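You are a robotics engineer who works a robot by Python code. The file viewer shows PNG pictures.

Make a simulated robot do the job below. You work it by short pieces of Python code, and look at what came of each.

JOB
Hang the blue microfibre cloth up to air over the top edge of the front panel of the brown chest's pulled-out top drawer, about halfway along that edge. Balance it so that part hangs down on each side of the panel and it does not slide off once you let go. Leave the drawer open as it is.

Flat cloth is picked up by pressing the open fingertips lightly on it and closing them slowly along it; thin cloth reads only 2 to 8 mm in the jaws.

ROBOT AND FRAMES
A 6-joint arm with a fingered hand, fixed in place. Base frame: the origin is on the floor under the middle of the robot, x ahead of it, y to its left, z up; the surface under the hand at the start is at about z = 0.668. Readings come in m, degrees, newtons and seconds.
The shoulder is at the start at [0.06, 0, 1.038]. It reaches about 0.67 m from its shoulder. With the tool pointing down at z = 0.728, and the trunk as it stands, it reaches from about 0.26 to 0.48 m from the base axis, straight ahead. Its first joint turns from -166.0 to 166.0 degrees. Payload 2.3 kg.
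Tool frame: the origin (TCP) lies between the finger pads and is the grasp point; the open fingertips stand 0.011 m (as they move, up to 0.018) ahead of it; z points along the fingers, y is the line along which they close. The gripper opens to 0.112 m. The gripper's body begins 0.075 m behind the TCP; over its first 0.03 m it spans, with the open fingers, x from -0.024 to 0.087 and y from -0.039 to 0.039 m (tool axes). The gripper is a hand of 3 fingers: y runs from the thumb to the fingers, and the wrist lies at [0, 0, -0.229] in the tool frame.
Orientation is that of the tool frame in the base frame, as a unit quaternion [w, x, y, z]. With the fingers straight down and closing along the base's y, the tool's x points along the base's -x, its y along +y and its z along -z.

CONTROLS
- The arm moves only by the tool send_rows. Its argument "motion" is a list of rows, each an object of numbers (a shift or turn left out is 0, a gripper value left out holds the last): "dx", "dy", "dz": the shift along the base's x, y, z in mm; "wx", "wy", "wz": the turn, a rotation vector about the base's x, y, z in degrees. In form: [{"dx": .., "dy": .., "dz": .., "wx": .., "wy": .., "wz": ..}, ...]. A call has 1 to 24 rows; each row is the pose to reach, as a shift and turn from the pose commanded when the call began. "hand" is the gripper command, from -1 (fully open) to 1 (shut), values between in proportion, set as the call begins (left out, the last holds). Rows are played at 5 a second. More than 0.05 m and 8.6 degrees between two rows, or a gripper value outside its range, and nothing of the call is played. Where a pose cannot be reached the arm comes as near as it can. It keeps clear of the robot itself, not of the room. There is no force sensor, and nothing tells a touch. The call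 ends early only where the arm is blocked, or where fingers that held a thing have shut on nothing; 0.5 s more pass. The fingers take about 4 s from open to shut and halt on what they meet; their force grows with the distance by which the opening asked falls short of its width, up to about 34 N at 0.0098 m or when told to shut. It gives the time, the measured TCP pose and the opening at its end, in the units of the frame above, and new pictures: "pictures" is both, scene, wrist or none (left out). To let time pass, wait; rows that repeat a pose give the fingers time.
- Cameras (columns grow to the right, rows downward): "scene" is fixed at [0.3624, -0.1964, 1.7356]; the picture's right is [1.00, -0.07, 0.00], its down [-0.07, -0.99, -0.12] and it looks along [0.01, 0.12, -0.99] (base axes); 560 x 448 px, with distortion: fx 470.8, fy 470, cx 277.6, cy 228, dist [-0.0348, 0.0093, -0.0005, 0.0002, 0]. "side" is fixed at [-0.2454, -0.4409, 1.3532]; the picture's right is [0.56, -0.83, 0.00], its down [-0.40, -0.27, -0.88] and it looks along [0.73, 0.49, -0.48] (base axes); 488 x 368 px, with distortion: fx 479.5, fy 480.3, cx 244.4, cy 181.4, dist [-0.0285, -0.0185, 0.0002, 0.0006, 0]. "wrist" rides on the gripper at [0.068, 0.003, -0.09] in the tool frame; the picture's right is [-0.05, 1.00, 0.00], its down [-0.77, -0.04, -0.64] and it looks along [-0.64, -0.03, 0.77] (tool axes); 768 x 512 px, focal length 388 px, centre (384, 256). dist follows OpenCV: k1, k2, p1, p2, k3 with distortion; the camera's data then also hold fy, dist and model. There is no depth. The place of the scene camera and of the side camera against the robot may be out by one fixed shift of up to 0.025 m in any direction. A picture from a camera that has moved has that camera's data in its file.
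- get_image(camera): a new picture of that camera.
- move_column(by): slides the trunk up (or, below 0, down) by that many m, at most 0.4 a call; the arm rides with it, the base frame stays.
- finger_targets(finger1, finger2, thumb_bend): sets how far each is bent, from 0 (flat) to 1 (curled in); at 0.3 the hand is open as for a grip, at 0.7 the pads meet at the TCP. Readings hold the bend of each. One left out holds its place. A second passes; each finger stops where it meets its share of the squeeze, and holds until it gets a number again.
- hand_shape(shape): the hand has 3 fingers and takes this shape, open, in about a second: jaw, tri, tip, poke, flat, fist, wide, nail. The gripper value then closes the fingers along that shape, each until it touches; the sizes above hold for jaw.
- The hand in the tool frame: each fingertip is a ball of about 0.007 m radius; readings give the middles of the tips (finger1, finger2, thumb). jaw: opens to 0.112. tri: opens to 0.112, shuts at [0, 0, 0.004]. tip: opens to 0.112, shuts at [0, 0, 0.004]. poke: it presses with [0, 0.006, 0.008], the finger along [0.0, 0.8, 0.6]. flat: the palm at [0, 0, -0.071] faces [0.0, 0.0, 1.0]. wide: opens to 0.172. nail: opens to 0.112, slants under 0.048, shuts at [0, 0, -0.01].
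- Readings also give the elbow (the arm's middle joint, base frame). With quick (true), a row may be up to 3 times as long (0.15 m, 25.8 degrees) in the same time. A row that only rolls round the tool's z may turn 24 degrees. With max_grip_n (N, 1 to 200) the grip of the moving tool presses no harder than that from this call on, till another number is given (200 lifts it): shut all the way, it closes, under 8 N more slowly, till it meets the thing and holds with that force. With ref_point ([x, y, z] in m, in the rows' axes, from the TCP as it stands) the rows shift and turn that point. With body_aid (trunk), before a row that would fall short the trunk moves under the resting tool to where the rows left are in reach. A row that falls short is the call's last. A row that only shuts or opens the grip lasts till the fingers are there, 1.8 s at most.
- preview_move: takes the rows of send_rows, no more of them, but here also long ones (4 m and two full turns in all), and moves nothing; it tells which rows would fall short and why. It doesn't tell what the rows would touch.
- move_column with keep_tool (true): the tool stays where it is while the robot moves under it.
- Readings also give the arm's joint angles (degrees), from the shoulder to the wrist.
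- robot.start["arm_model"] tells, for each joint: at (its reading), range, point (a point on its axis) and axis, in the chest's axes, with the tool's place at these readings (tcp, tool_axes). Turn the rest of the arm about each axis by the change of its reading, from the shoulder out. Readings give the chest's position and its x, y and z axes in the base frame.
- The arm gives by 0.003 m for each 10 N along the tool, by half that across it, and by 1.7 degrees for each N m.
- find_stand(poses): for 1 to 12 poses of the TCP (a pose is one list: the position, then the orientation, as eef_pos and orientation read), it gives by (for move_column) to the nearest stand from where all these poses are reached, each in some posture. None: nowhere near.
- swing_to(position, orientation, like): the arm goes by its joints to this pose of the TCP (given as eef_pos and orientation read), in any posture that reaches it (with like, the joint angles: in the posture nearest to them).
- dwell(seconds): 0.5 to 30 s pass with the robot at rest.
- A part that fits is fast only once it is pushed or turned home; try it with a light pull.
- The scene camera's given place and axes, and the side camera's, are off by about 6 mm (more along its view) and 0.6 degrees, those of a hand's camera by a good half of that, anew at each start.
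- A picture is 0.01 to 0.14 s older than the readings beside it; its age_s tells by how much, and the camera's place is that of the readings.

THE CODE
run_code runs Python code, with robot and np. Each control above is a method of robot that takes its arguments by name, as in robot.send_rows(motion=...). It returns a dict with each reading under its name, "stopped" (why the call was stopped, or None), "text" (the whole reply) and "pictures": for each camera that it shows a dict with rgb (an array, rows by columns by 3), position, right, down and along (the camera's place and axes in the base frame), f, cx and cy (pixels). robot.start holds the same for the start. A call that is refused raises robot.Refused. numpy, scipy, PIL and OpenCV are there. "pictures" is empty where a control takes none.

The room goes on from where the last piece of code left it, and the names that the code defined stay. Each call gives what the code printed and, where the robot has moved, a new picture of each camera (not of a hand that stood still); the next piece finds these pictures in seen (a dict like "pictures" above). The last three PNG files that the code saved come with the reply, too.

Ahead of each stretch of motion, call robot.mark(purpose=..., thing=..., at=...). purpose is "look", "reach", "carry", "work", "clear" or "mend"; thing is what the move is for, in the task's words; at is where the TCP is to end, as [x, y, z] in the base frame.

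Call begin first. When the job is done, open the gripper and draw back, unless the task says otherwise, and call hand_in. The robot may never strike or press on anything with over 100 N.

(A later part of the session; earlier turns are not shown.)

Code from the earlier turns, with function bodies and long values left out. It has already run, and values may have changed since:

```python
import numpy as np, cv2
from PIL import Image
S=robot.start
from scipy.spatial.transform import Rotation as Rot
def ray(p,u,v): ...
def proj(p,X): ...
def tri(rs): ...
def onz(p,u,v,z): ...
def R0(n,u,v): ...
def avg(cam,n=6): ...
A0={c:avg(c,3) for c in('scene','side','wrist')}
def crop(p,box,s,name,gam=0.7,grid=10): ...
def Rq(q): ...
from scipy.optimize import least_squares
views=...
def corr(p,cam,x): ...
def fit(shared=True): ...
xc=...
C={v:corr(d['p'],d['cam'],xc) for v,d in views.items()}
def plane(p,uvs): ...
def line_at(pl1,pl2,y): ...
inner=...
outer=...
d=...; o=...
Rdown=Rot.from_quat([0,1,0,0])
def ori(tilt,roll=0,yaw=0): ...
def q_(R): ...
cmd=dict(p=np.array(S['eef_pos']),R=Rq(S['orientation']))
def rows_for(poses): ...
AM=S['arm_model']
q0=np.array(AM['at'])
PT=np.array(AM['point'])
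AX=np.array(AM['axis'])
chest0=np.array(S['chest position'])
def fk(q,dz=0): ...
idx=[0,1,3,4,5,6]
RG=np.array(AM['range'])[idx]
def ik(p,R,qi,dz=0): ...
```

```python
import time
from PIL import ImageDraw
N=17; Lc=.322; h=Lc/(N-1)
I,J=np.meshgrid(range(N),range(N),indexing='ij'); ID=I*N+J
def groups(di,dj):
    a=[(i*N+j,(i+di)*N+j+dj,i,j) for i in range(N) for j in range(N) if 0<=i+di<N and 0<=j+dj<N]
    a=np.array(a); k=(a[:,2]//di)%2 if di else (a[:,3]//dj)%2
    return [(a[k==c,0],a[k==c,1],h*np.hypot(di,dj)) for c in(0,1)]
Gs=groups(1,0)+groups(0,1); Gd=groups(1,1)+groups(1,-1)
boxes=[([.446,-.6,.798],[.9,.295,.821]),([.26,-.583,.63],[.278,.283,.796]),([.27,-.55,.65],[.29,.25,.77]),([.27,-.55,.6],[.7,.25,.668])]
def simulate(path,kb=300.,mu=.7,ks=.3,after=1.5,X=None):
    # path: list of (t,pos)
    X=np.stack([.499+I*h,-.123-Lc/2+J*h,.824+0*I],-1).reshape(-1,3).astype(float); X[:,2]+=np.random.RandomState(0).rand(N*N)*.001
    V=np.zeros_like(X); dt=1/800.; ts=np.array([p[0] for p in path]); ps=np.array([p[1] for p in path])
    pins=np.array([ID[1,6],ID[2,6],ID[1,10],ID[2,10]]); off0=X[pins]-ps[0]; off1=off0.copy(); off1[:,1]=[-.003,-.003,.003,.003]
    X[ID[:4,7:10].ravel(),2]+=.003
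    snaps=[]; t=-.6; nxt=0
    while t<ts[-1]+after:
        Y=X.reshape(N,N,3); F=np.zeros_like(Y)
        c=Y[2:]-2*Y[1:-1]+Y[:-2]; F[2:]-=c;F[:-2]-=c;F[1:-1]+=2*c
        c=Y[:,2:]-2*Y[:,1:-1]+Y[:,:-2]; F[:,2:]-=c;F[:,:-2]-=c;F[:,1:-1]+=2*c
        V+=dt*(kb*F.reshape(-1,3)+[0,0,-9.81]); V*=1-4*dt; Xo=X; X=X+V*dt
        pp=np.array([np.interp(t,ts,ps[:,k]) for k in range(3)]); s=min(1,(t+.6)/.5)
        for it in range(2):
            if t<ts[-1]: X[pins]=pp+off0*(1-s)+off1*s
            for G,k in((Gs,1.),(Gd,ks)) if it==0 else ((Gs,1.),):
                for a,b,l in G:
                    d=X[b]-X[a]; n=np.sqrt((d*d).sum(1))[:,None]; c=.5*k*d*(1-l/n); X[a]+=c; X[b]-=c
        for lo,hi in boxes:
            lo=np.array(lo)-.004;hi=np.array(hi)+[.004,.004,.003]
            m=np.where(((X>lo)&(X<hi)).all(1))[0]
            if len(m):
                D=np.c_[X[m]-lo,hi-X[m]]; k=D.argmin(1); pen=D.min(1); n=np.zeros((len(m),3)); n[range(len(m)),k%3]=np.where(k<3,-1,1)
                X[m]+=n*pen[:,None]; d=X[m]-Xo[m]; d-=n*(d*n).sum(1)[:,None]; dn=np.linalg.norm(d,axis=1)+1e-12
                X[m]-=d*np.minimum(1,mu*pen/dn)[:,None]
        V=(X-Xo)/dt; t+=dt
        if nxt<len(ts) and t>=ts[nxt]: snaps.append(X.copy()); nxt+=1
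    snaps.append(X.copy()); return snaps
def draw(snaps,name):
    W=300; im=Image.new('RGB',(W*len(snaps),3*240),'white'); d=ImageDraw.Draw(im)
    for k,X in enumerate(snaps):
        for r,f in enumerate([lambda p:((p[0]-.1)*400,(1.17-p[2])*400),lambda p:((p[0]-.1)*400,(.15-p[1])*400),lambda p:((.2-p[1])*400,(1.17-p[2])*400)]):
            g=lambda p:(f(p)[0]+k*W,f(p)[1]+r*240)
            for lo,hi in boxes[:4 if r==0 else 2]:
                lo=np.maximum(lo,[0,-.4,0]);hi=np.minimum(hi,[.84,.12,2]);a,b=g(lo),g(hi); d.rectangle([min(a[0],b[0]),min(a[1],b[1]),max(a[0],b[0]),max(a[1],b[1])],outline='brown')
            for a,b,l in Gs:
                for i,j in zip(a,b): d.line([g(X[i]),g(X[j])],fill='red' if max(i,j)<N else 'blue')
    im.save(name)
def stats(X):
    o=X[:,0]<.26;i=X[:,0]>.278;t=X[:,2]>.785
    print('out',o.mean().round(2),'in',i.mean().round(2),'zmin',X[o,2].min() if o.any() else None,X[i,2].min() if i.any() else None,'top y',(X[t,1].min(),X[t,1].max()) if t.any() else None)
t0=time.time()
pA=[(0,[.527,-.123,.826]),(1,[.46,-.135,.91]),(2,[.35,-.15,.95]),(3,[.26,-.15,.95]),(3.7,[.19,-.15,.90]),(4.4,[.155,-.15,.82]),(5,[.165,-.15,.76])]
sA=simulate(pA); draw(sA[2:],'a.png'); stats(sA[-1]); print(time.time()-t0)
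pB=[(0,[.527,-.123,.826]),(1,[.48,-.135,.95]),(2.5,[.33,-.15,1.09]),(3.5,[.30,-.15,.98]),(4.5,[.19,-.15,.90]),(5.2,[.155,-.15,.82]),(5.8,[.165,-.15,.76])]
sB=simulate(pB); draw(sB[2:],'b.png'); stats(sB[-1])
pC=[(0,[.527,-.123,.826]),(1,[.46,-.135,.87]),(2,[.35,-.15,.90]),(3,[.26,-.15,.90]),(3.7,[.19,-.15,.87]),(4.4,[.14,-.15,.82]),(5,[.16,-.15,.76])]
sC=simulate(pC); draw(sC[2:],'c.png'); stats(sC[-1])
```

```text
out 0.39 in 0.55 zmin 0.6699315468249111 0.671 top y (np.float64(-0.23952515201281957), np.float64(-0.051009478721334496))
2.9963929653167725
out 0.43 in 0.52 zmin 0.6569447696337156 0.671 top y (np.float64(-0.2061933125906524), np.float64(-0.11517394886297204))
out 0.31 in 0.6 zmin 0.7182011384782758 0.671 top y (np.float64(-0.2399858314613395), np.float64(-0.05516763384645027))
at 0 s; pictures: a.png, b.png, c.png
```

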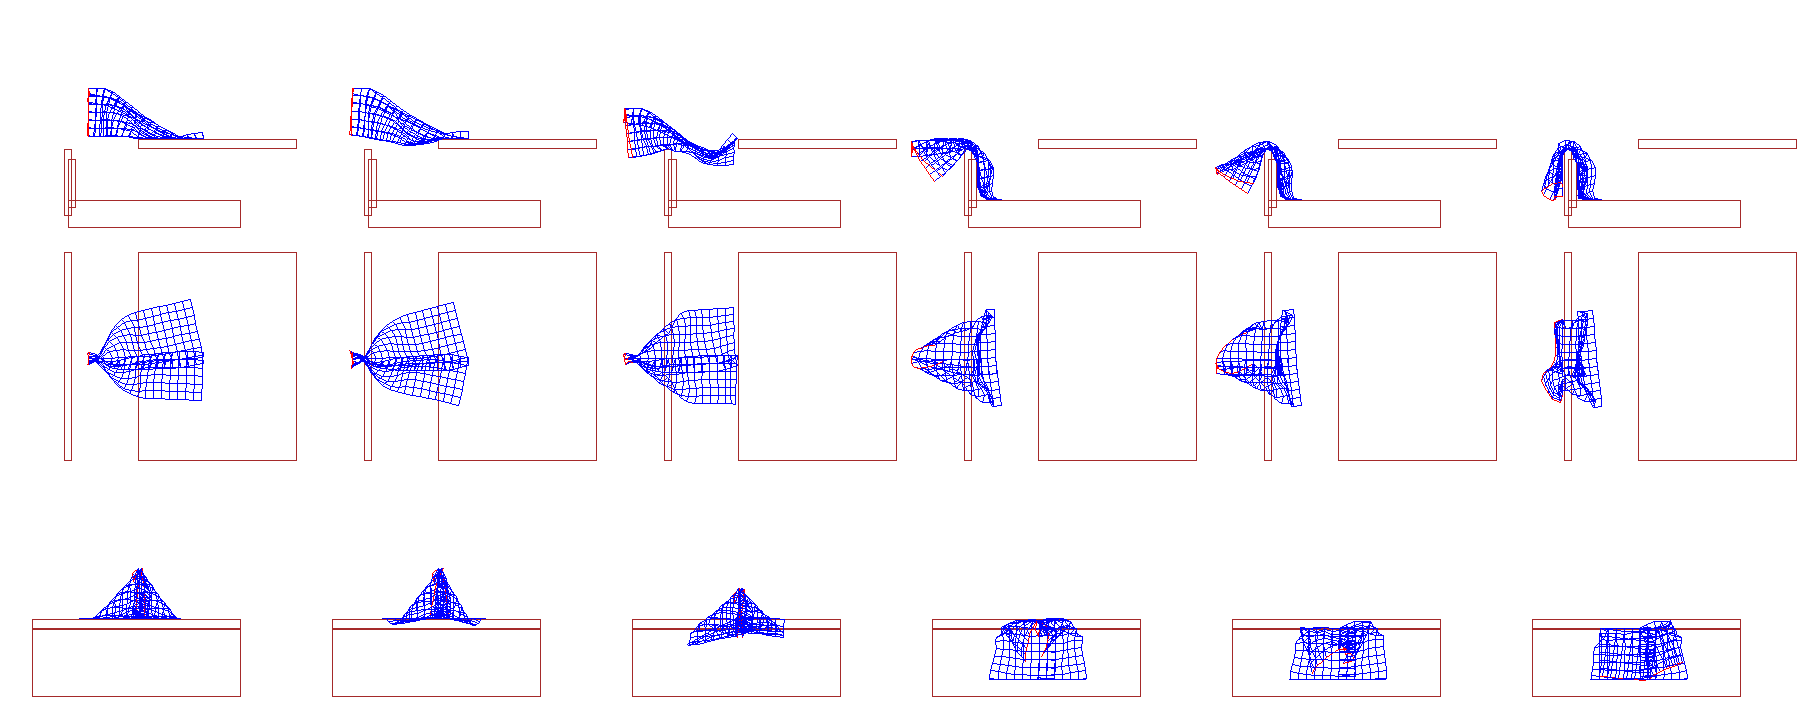

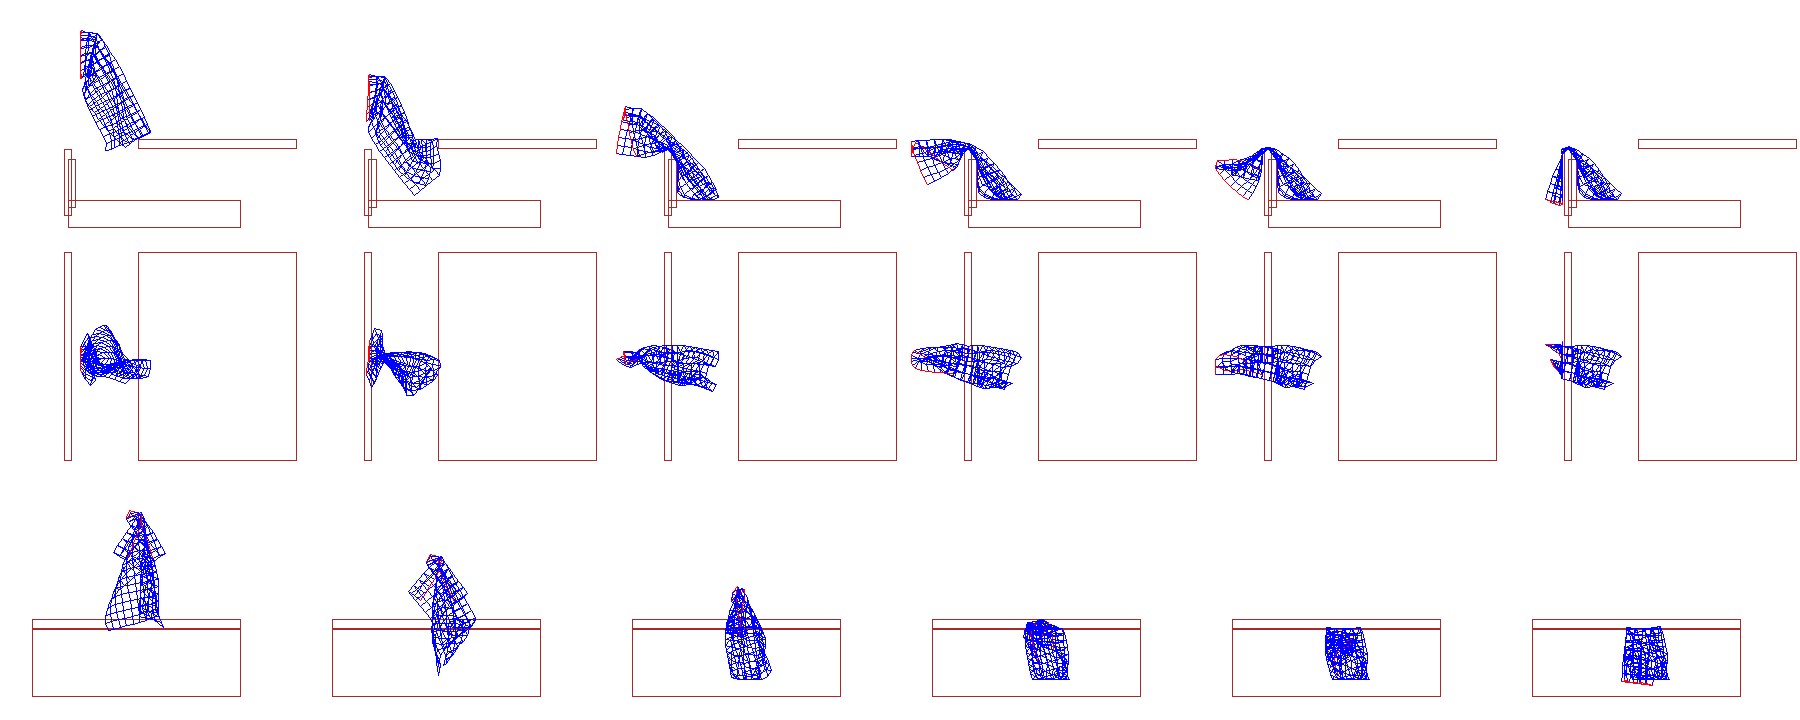

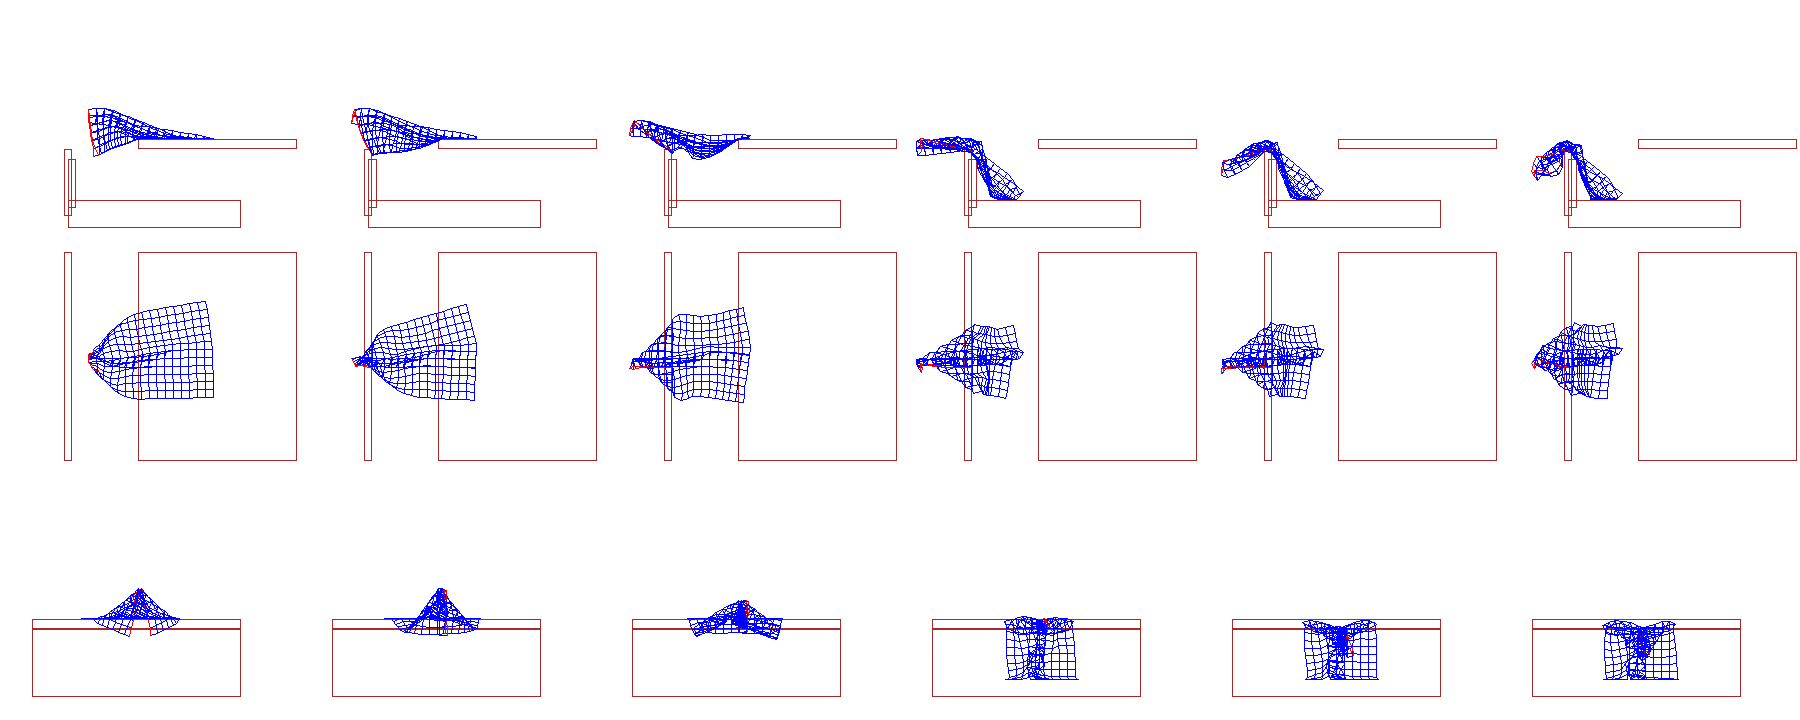

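```python
from scipy.spatial.transform import Slerp
from scipy.interpolate import CubicSpline
def curve(wps,n,ease=True):
    P=np.array([cmd['p']]+[w[0] for w in wps],float); Rs=Rot.concatenate([cmd['R']]+[w[1] for w in wps])
    u=np.r_[0,np.cumsum(np.linalg.norm(np.diff(P,axis=0),axis=1)+1e-6)]; u/=u[-1]
    cs=CubicSpline(u,P,bc_type='natural'); sl=Slerp(u,Rs)
    s=np.arange(1,n+1)/n
    if ease: s=.35*s+.65*(3*s**2-2*s**3)
    s=np.clip(s,0,1)
    return [(cs(t),sl(t)) for t in s]
def go(poses,**kw):
    r=robot.send_rows(motion=rows_for(poses),**kw)
    cmd['p']=np.array(poses[-1][0],float);cmd['R']=poses[-1][1]
    print(r['text']); return r
np.set_printoptions(precision=4,suppress=True,linewidth=150)
tgt=[.515,-.122,.895]
ps=curve([([.47,-.12,.985],ori(9)),(tgt,ori(11))],12)
print(robot.preview_move(motion=rows_for(ps))['text'])
robot.mark(purpose='reach',thing='blue microfibre cloth',at=tgt)
r1=go(ps,hand=-0.1,pictures='both')
```

```text
every row is in reach
fingertips at the last pose, as now bent (base frame): [[0.507, -0.062, 0.888], [0.526, -0.062, 0.891], [0.517, -0.187, 0.89]]
clock: 3.2
eef_pos: [0.5158, -0.1222, 0.8935]
orientation: [0.095, -0.002, 0.995, -0.001]
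grip_width: 0.061
shape: jaw
bend: [0.48, 0.48, 0.48]
fingertips: [[0.0104, 0.037, 0.0045], [-0.0095, 0.0373, 0.0042], [0.0, -0.0379, 0.0045]]
joint angles: [16.7, 62.7, 0.0, 34.8, -21.5, 85.6, -132.6]
elbow: [0.2669, -0.0626, 1.1187]
joints allow a turn about the tool's z of: [300.0, -40.0]
trunk travel left (down, up): [-0.393, 0.197]
chest position: [-0.0, 0.002, 1.0381]
chest axes: [[1.0, 0.0, 0.0], [0.0, 1.0, -0.0008], [0.0, 0.0008, 1.0]]
at 3 s; pictures: scene, wrist, side
```

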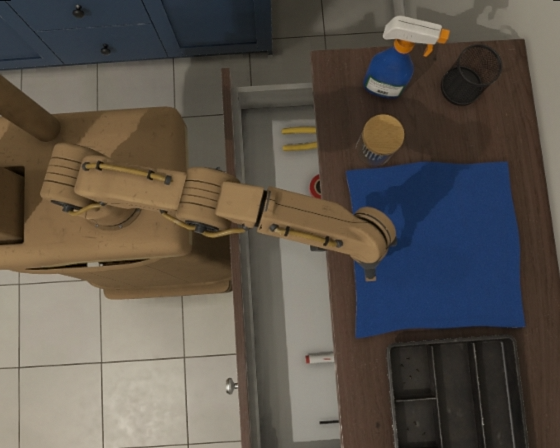

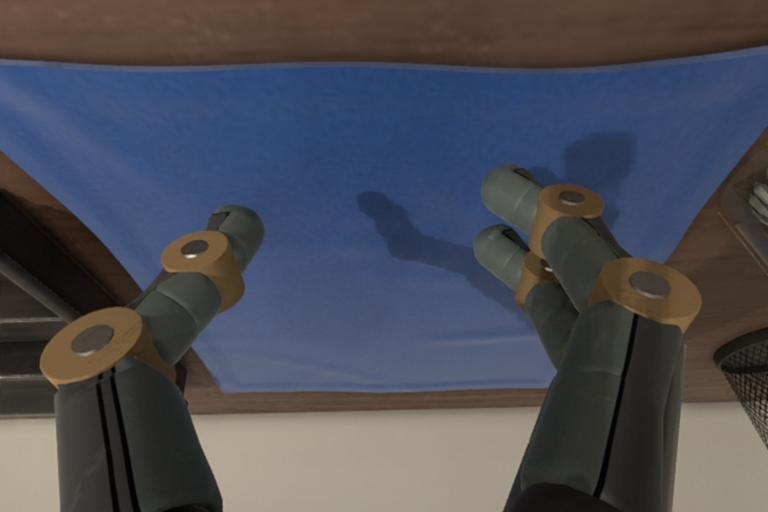

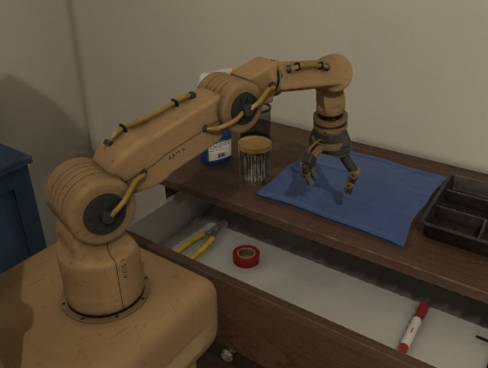

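```python
A1={c:avg(c,3) for c in('scene','side','wrist')}
tips1=np.array(r1['eef_pos'])+Rq(r1['orientation']).apply(r1['fingertips'])
for c in A1: print(c,proj(corr(A1[c],c,xc),tips1))
def ortho(p,z,x0=.44,x1=.9,y0=-.33,y1=.09,res=.0005):
    xs=np.arange(x0,x1,res);ys=np.arange(y0,y1,res);XX,YY=np.meshgrid(xs,ys,indexing='ij')
    X=np.stack([XX,YY,0*XX+z],-1).reshape(-1,3)-p['position']
    d=X@p['along'];u=X@p['right']/d*p['f']+p['cx'];v=X@p['down']/d*p['f']+p['cy']
    return cv2.remap(p['rgb'],u.reshape(XX.shape).astype('f4'),v.reshape(XX.shape).astype('f4'),cv2.INTER_CUBIC)
w0=corr(A0['wrist'],'wrist',xc);w1=corr(A1['wrist'],'wrist',xc)
a=ortho(w0,.823);b=ortho(w1,.823)
Image.fromarray(np.hstack([a,b])).save('a.png')
crop(A1['side'],(280,120,380,210),10,'b.png')
crop(A1['wrist'],(180,40,600,420),3,'c.png',grid=20)
```

```text
scene [[360.7549 227.9133]
 [371.9524 226.6448]
 [370.7467 269.0232]]
side [[310.0969 182.0611]
 [314.4795 176.3074]
 [347.8694 189.3228]]
wrist [[510.6289 186.8324]
 [501.1762 245.2125]
 [247.8265 228.9188]]
at 3 s; pictures: a.png, b.png, c.png
```

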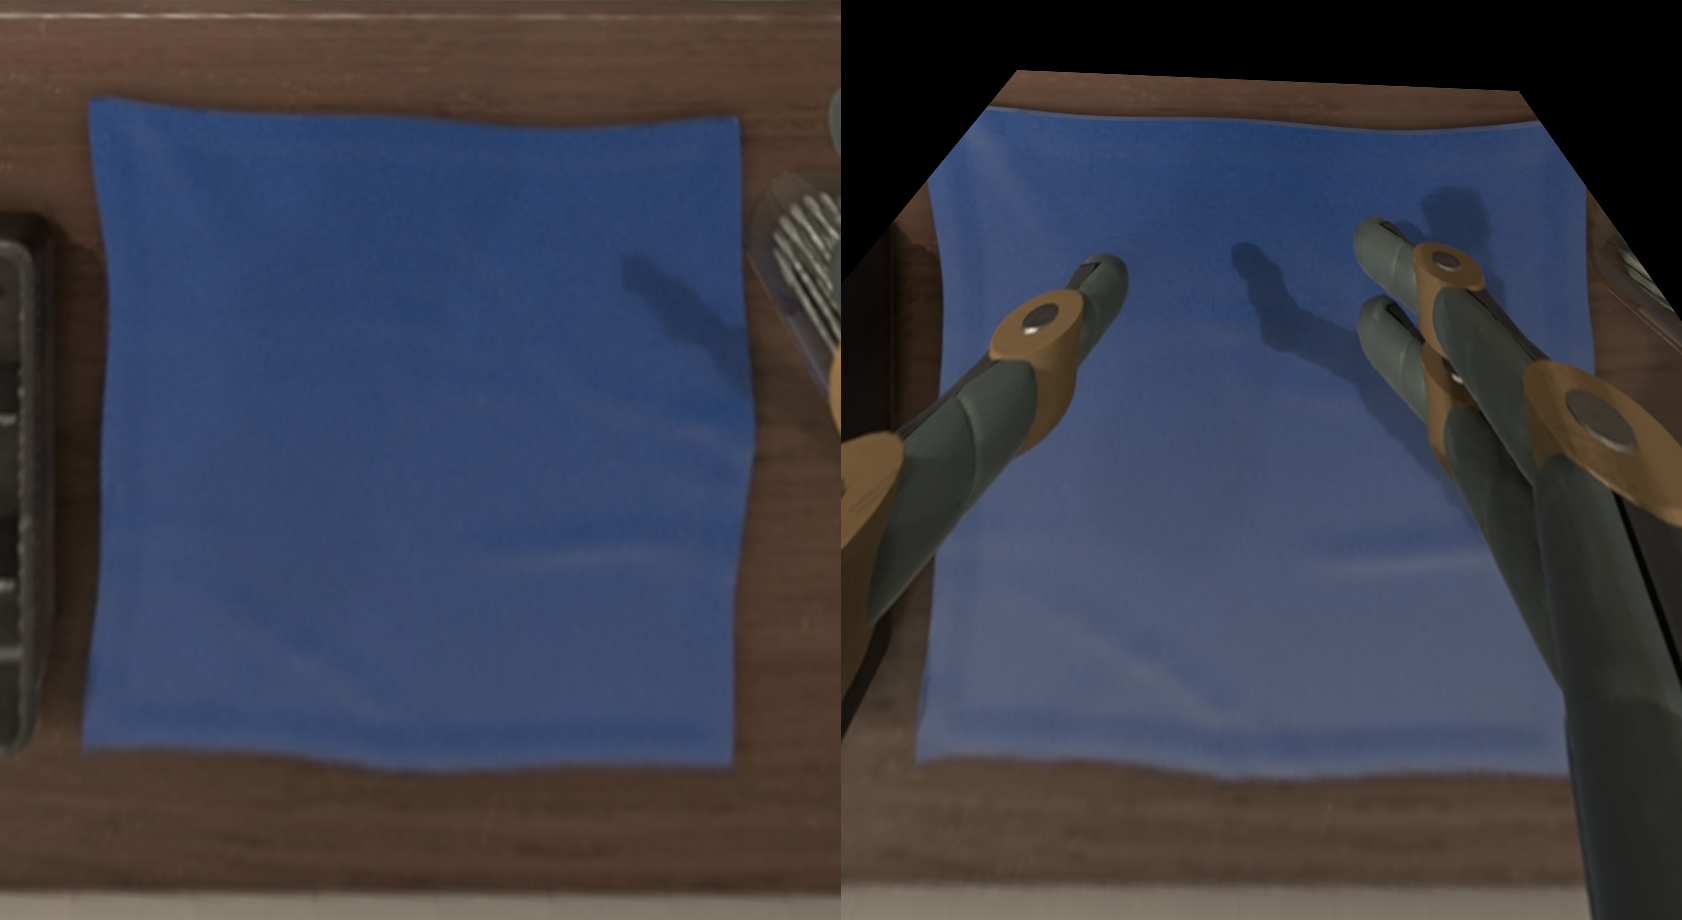

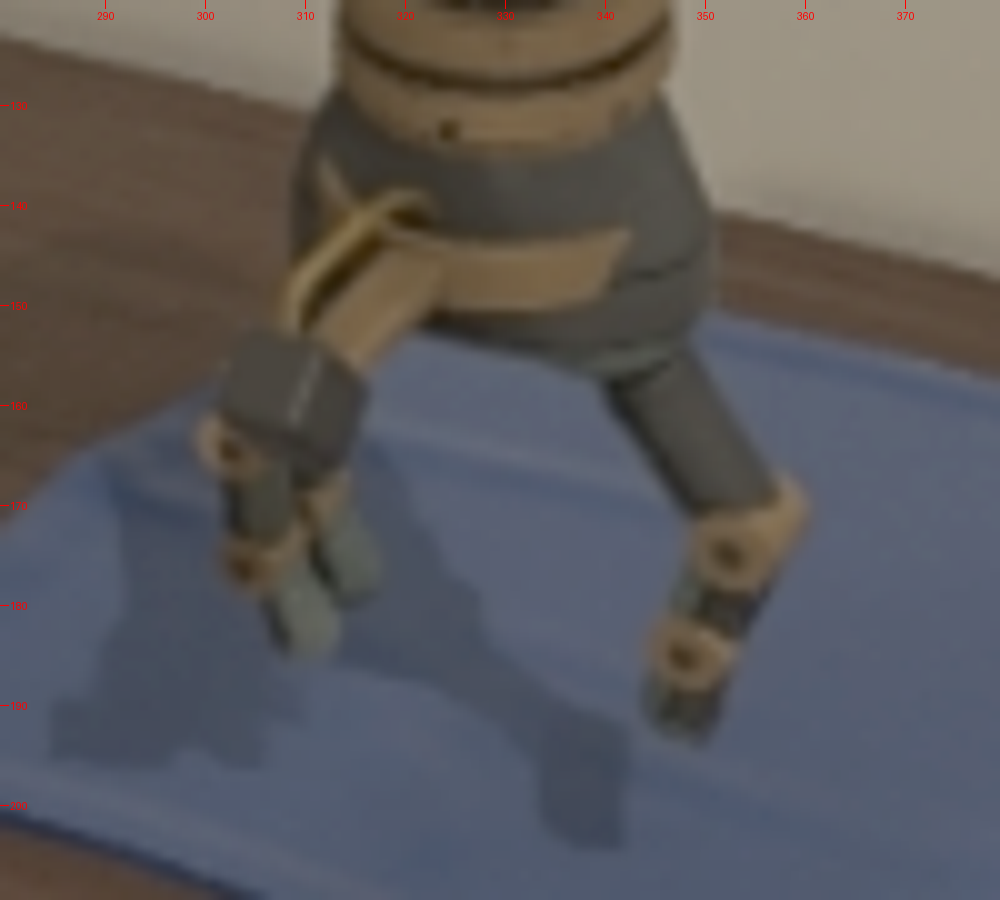

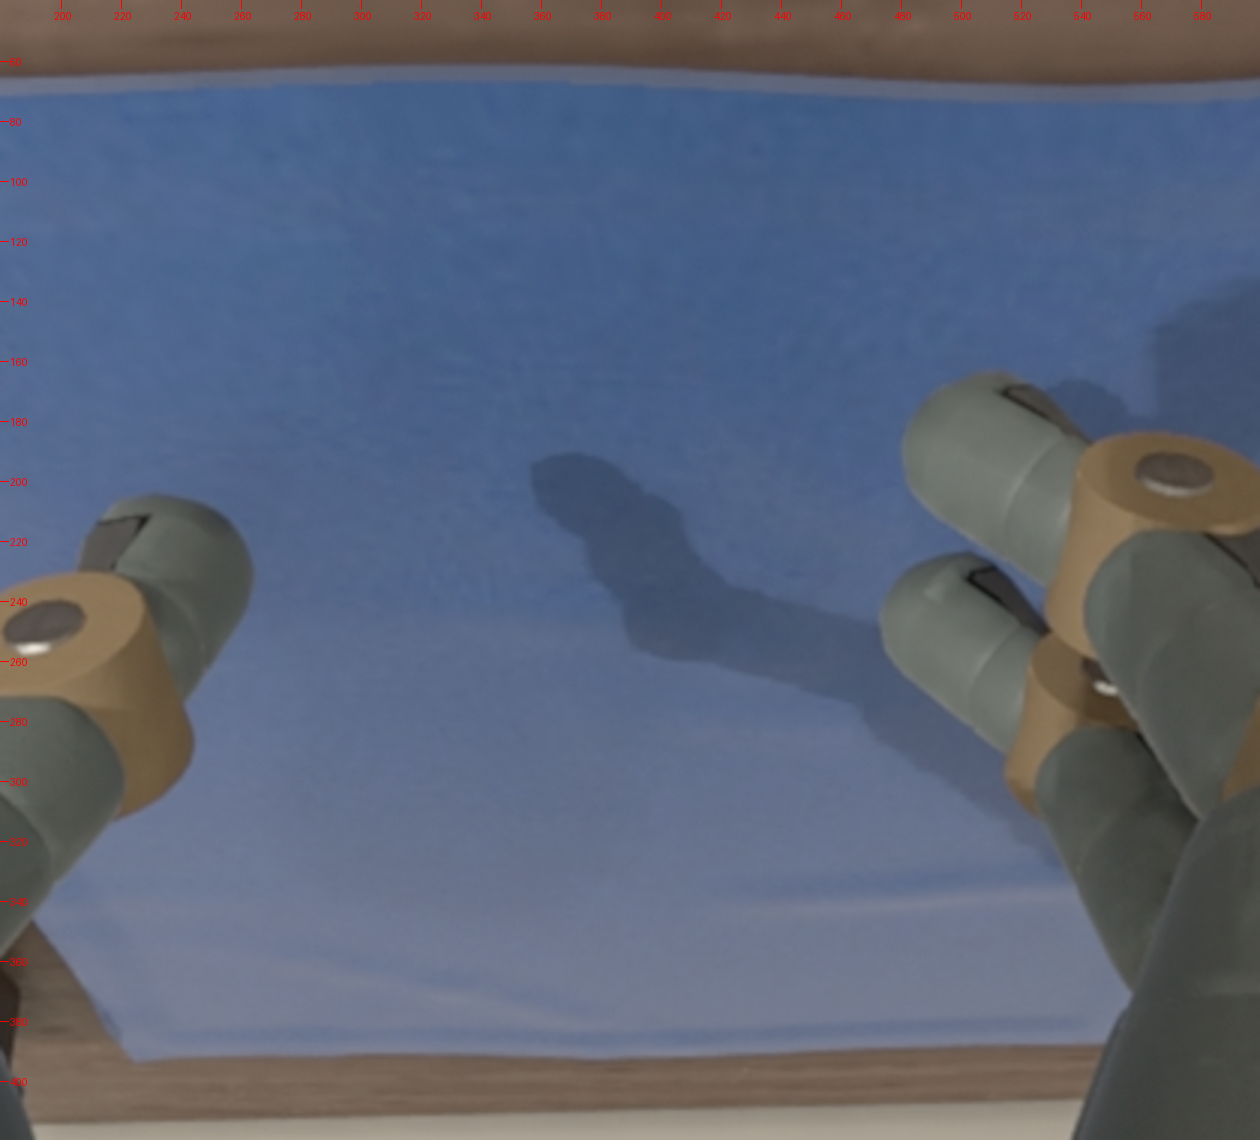

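```python
tgt=[.525,-.122,.8365]
ps=curve([([.523,-.122,.855],ori(11,1)),(tgt,ori(11,1))],7)
print(robot.preview_move(motion=rows_for(ps))['text'])
robot.mark(purpose='reach',thing='blue microfibre cloth',at=tgt)
r2=go(ps,pictures='both')
print(np.array(r2['eef_pos'])+Rq(r2['orientation']).apply(r2['fingertips']))
crop(avg('side',2),(280,150,380,240),10,'b.png')
```

```text
every row is in reach
fingertips at the last pose, as now bent (base frame): [[0.517, -0.087, 0.831], [0.536, -0.087, 0.835], [0.527, -0.162, 0.831]]
clock: 4.9
eef_pos: [0.5257, -0.1227, 0.8362]
orientation: [0.095, 0.001, 0.995, 0.01]
grip_width: 0.0612
shape: jaw
bend: [0.48, 0.48, 0.48]
fingertips: [[0.0104, 0.037, 0.0045], [-0.0095, 0.0373, 0.0042], [0.0, -0.0379, 0.0045]]
joint angles: [17.0, 73.8, 0.0, 27.7, -18.5, 81.0, -131.3]
elbow: [0.2784, -0.0664, 1.0722]
joints allow a turn about the tool's z of: [300.0, -40.0]
trunk travel left (down, up): [-0.393, 0.197]
chest position: [-0.0, 0.0019, 1.0382]
chest axes: [[1.0, 0.0, 0.0], [0.0, 1.0, -0.0007], [0.0, 0.0007, 1.0]]
[[ 0.5163 -0.0856  0.8306]
 [ 0.5358 -0.0854  0.8346]
 [ 0.5265 -0.1605  0.831 ]]
at 5 s; pictures: scene, wrist, side, b.png
```

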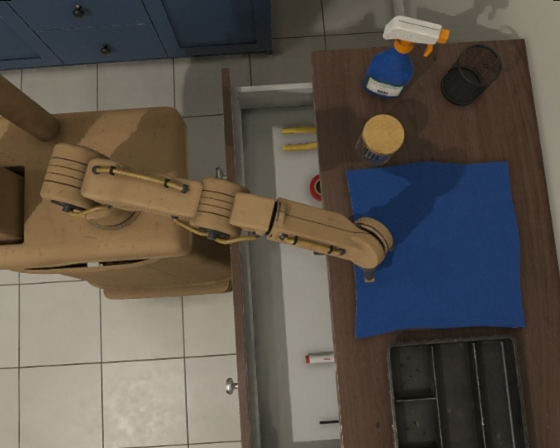

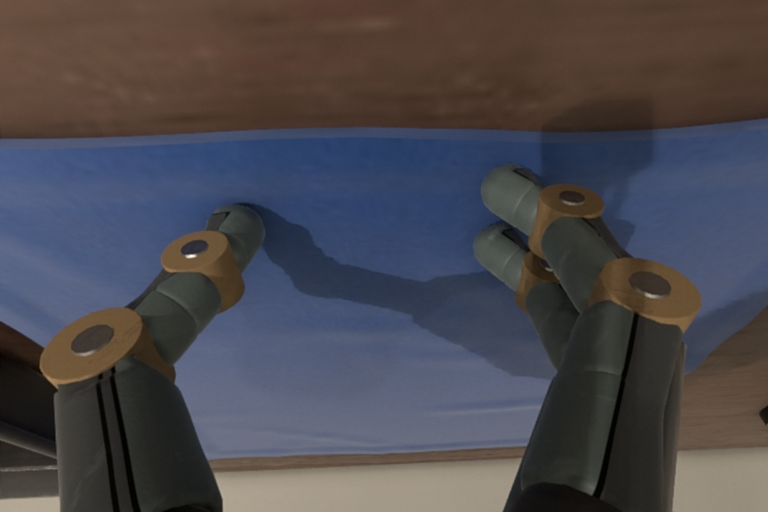

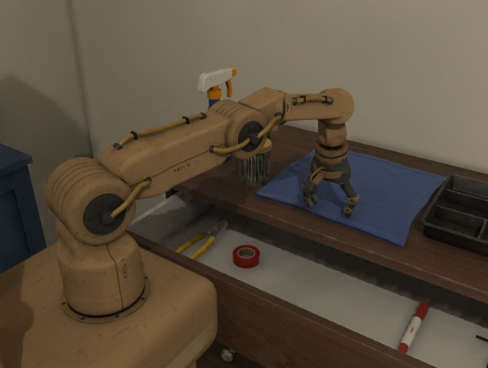

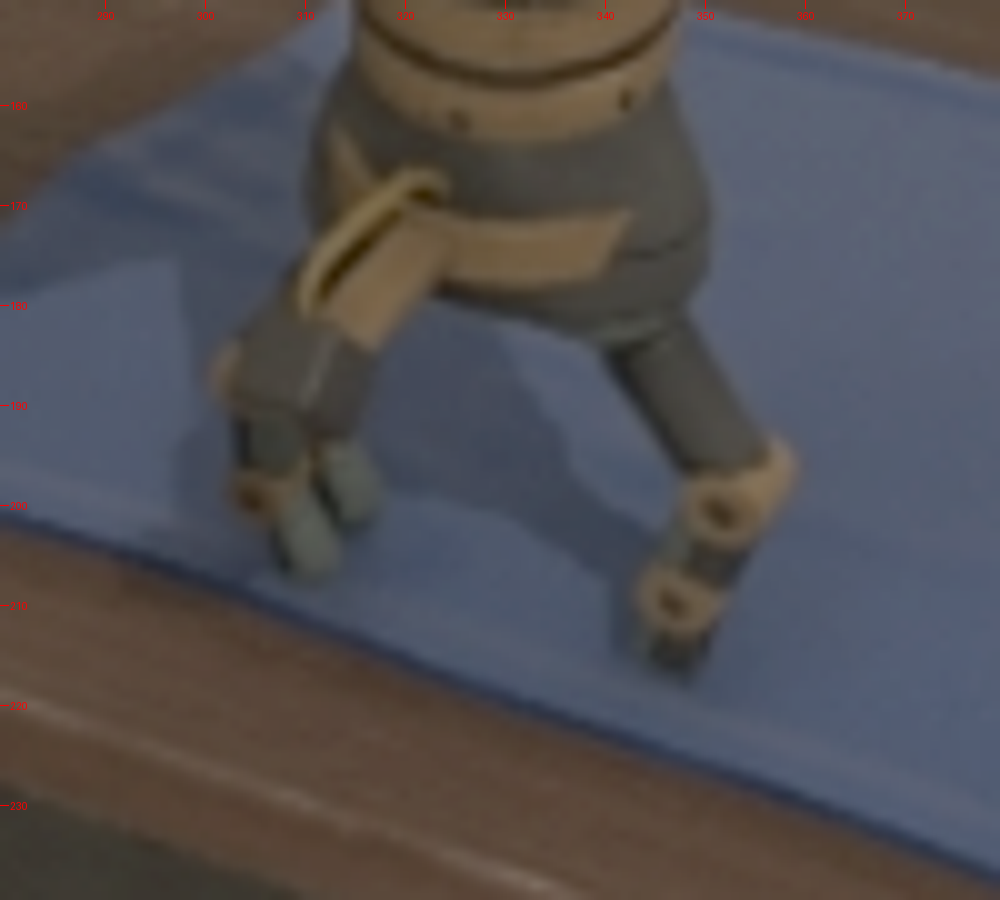

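```python
robot.mark(purpose='reach',thing='blue microfibre cloth',at=[.525,-.122,.835])
ps=[([.525,-.122,z],ori(11,1)) for z in np.r_[.8358,np.linspace(.8354,.835,11)]]
r3=go(ps,hand=1,pictures='both')
print(np.array(r3['eef_pos'])+Rq(r3['orientation']).apply(r3['fingertips']))
crop(avg('side',2),(250,130,450,260),6,'b.png')
```

```text
clock: 10.1
eef_pos: [0.5247, -0.1237, 0.8346]
orientation: [0.096, 0.0, 0.995, 0.01]
grip_width: 0.0006
shape: jaw
bend: [0.68, 0.69, 0.7]
fingertips: [[0.0095, 0.0109, 0.003], [-0.0096, 0.0081, 0.0054], [0.0009, -0.0059, 0.0042]]
joint angles: [17.1, 74.1, 0.0, 27.3, -18.4, 81.0, -131.5]
elbow: [0.2773, -0.0648, 1.0712]
joints allow a turn about the tool's z of: [300.0, -40.0]
trunk travel left (down, up): [-0.393, 0.197]
chest position: [-0.0004, 0.0024, 1.0382]
chest axes: [[1.0, 0.0001, 0.0004], [-0.0001, 1.0, -0.0011], [-0.0004, 0.0011, 1.0]]
[[ 0.5159 -0.1127  0.8301]
 [ 0.5351 -0.1155  0.8313]
 [ 0.5246 -0.1295  0.8302]]
at 10 s; pictures: scene, wrist, side, b.png
```

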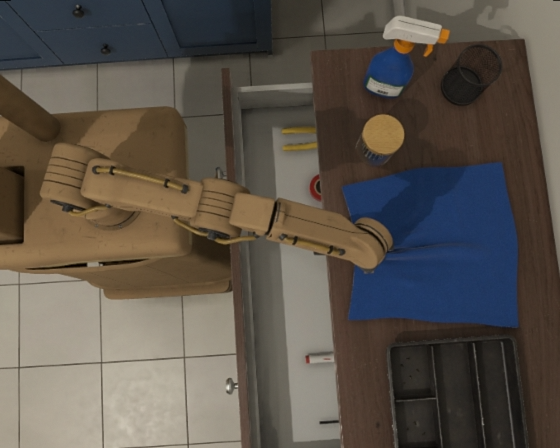

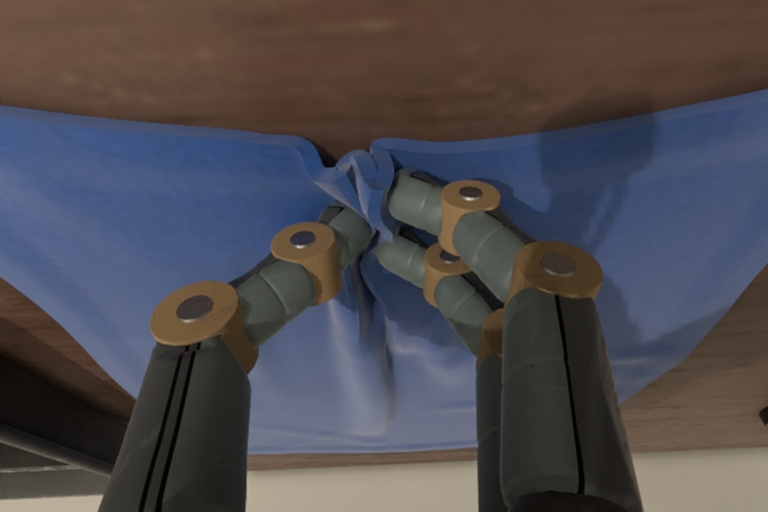

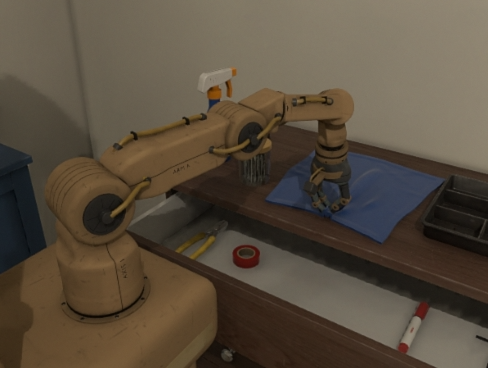

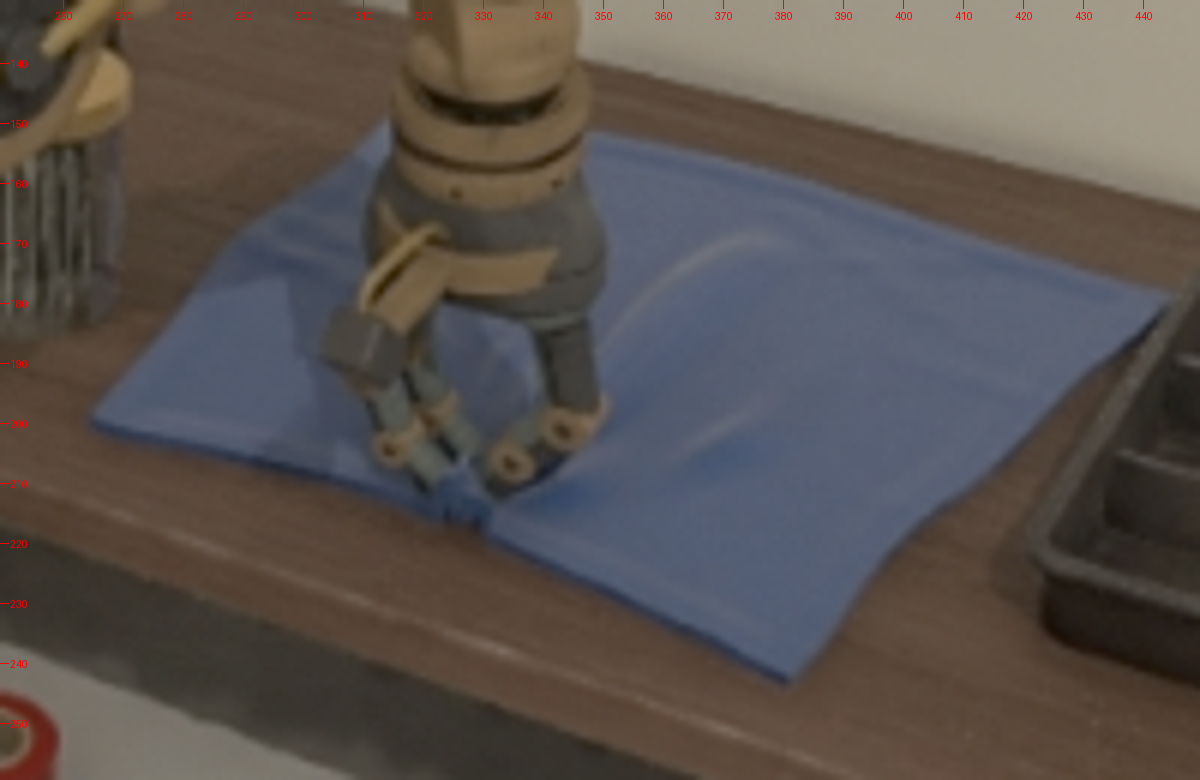

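```python
head=[(0,[.527,-.123,.826]),(1,[.47,-.135,.91]),(2,[.36,-.155,.955]),(3,[.26,-.155,.955])]
V={'arc':head+[(3.7,[.19,-.155,.915]),(4.4,[.135,-.155,.84]),(5,[.13,-.155,.77]),(5.6,[.16,-.155,.71])],
'v21':head+[(3.5,[.21,-.155,.95]),(4,[.21,-.155,.95]),(7,[.21,-.155,.67])],
'v18':head+[(3.7,[.18,-.155,.95]),(4.2,[.18,-.155,.95]),(7,[.18,-.155,.685])]}
for (k,pth),f in zip(V.items(),'abc'):
    for kb,mu in((300,.7),(1500,.7),(300,.35),(1500,1.)):
        s=simulate(pth,kb=kb,mu=mu); print(k,kb,mu,end=' '); stats(s[-1])
        if (kb,mu)==(1500,.7): draw(s[3:],f+'.png')
```

```text
arc 300 0.7 out 0.45 in 0.49 zmin 0.661101022171478 0.671 top y (np.float64(-0.25257209295429905), np.float64(-0.058076969748761365))
arc 1500 0.7 out 0.47 in 0.48 zmin 0.6517632846705605 0.671 top y (np.float64(-0.24208900177350162), np.float64(-0.07789163353552034))
arc 300 0.35 out 0.45 in 0.49 zmin 0.6469411493571704 0.671 top y (np.float64(-0.21978736739066884), np.float64(-0.066450960310242))
arc 1500 1.0 out 0.47 in 0.46 zmin 0.654437697050143 0.671 top y (np.float64(-0.2316568831664199), np.float64(-0.07700387772123254))
v21 300 0.7 out 0.4 in 0.55 zmin 0.6622022846338759 0.671 top y (np.float64(-0.2317914481360707), np.float64(-0.08873293767313727))
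v21 1500 0.7 out 0.39 in 0.57 zmin 0.6761010870463248 0.671 top y (np.float64(-0.22067379065571927), np.float64(-0.09242469699210817))
v21 300 0.35 out 0.47 in 0.47 zmin 0.633634535141009 0.671 top y (np.float64(-0.246392521634456), np.float64(-0.058779450127051255))
v21 1500 1.0 out 0.39 in 0.57 zmin 0.6804393480717399 0.671 top y (np.float64(-0.22906437348401978), np.float64(-0.07588808409184855))
v18 300 0.7 out 0.49 in 0.46 zmin 0.6349073580834614 0.671 top y (np.float64(-0.21784550038630535), np.float64(-0.11627808980567737))
v18 1500 0.7 out 0.52 in 0.43 zmin 0.6291589791875101 0.671 top y (np.float64(-0.21600199982618784), np.float64(-0.09502858592358399))
v18 300 0.35 out 0.47 in 0.47 zmin 0.6387332200924238 0.671 top y (np.float64(-0.22658213609285602), np.float64(-0.06562698907060845))
v18 1500 1.0 out 0.52 in 0.42 zmin 0.6241305409984513 0.671 top y (np.float64(-0.21238569682482963), np.float64(-0.06985732488254227))
at 10 s; pictures: a.png, b.png, c.png
```

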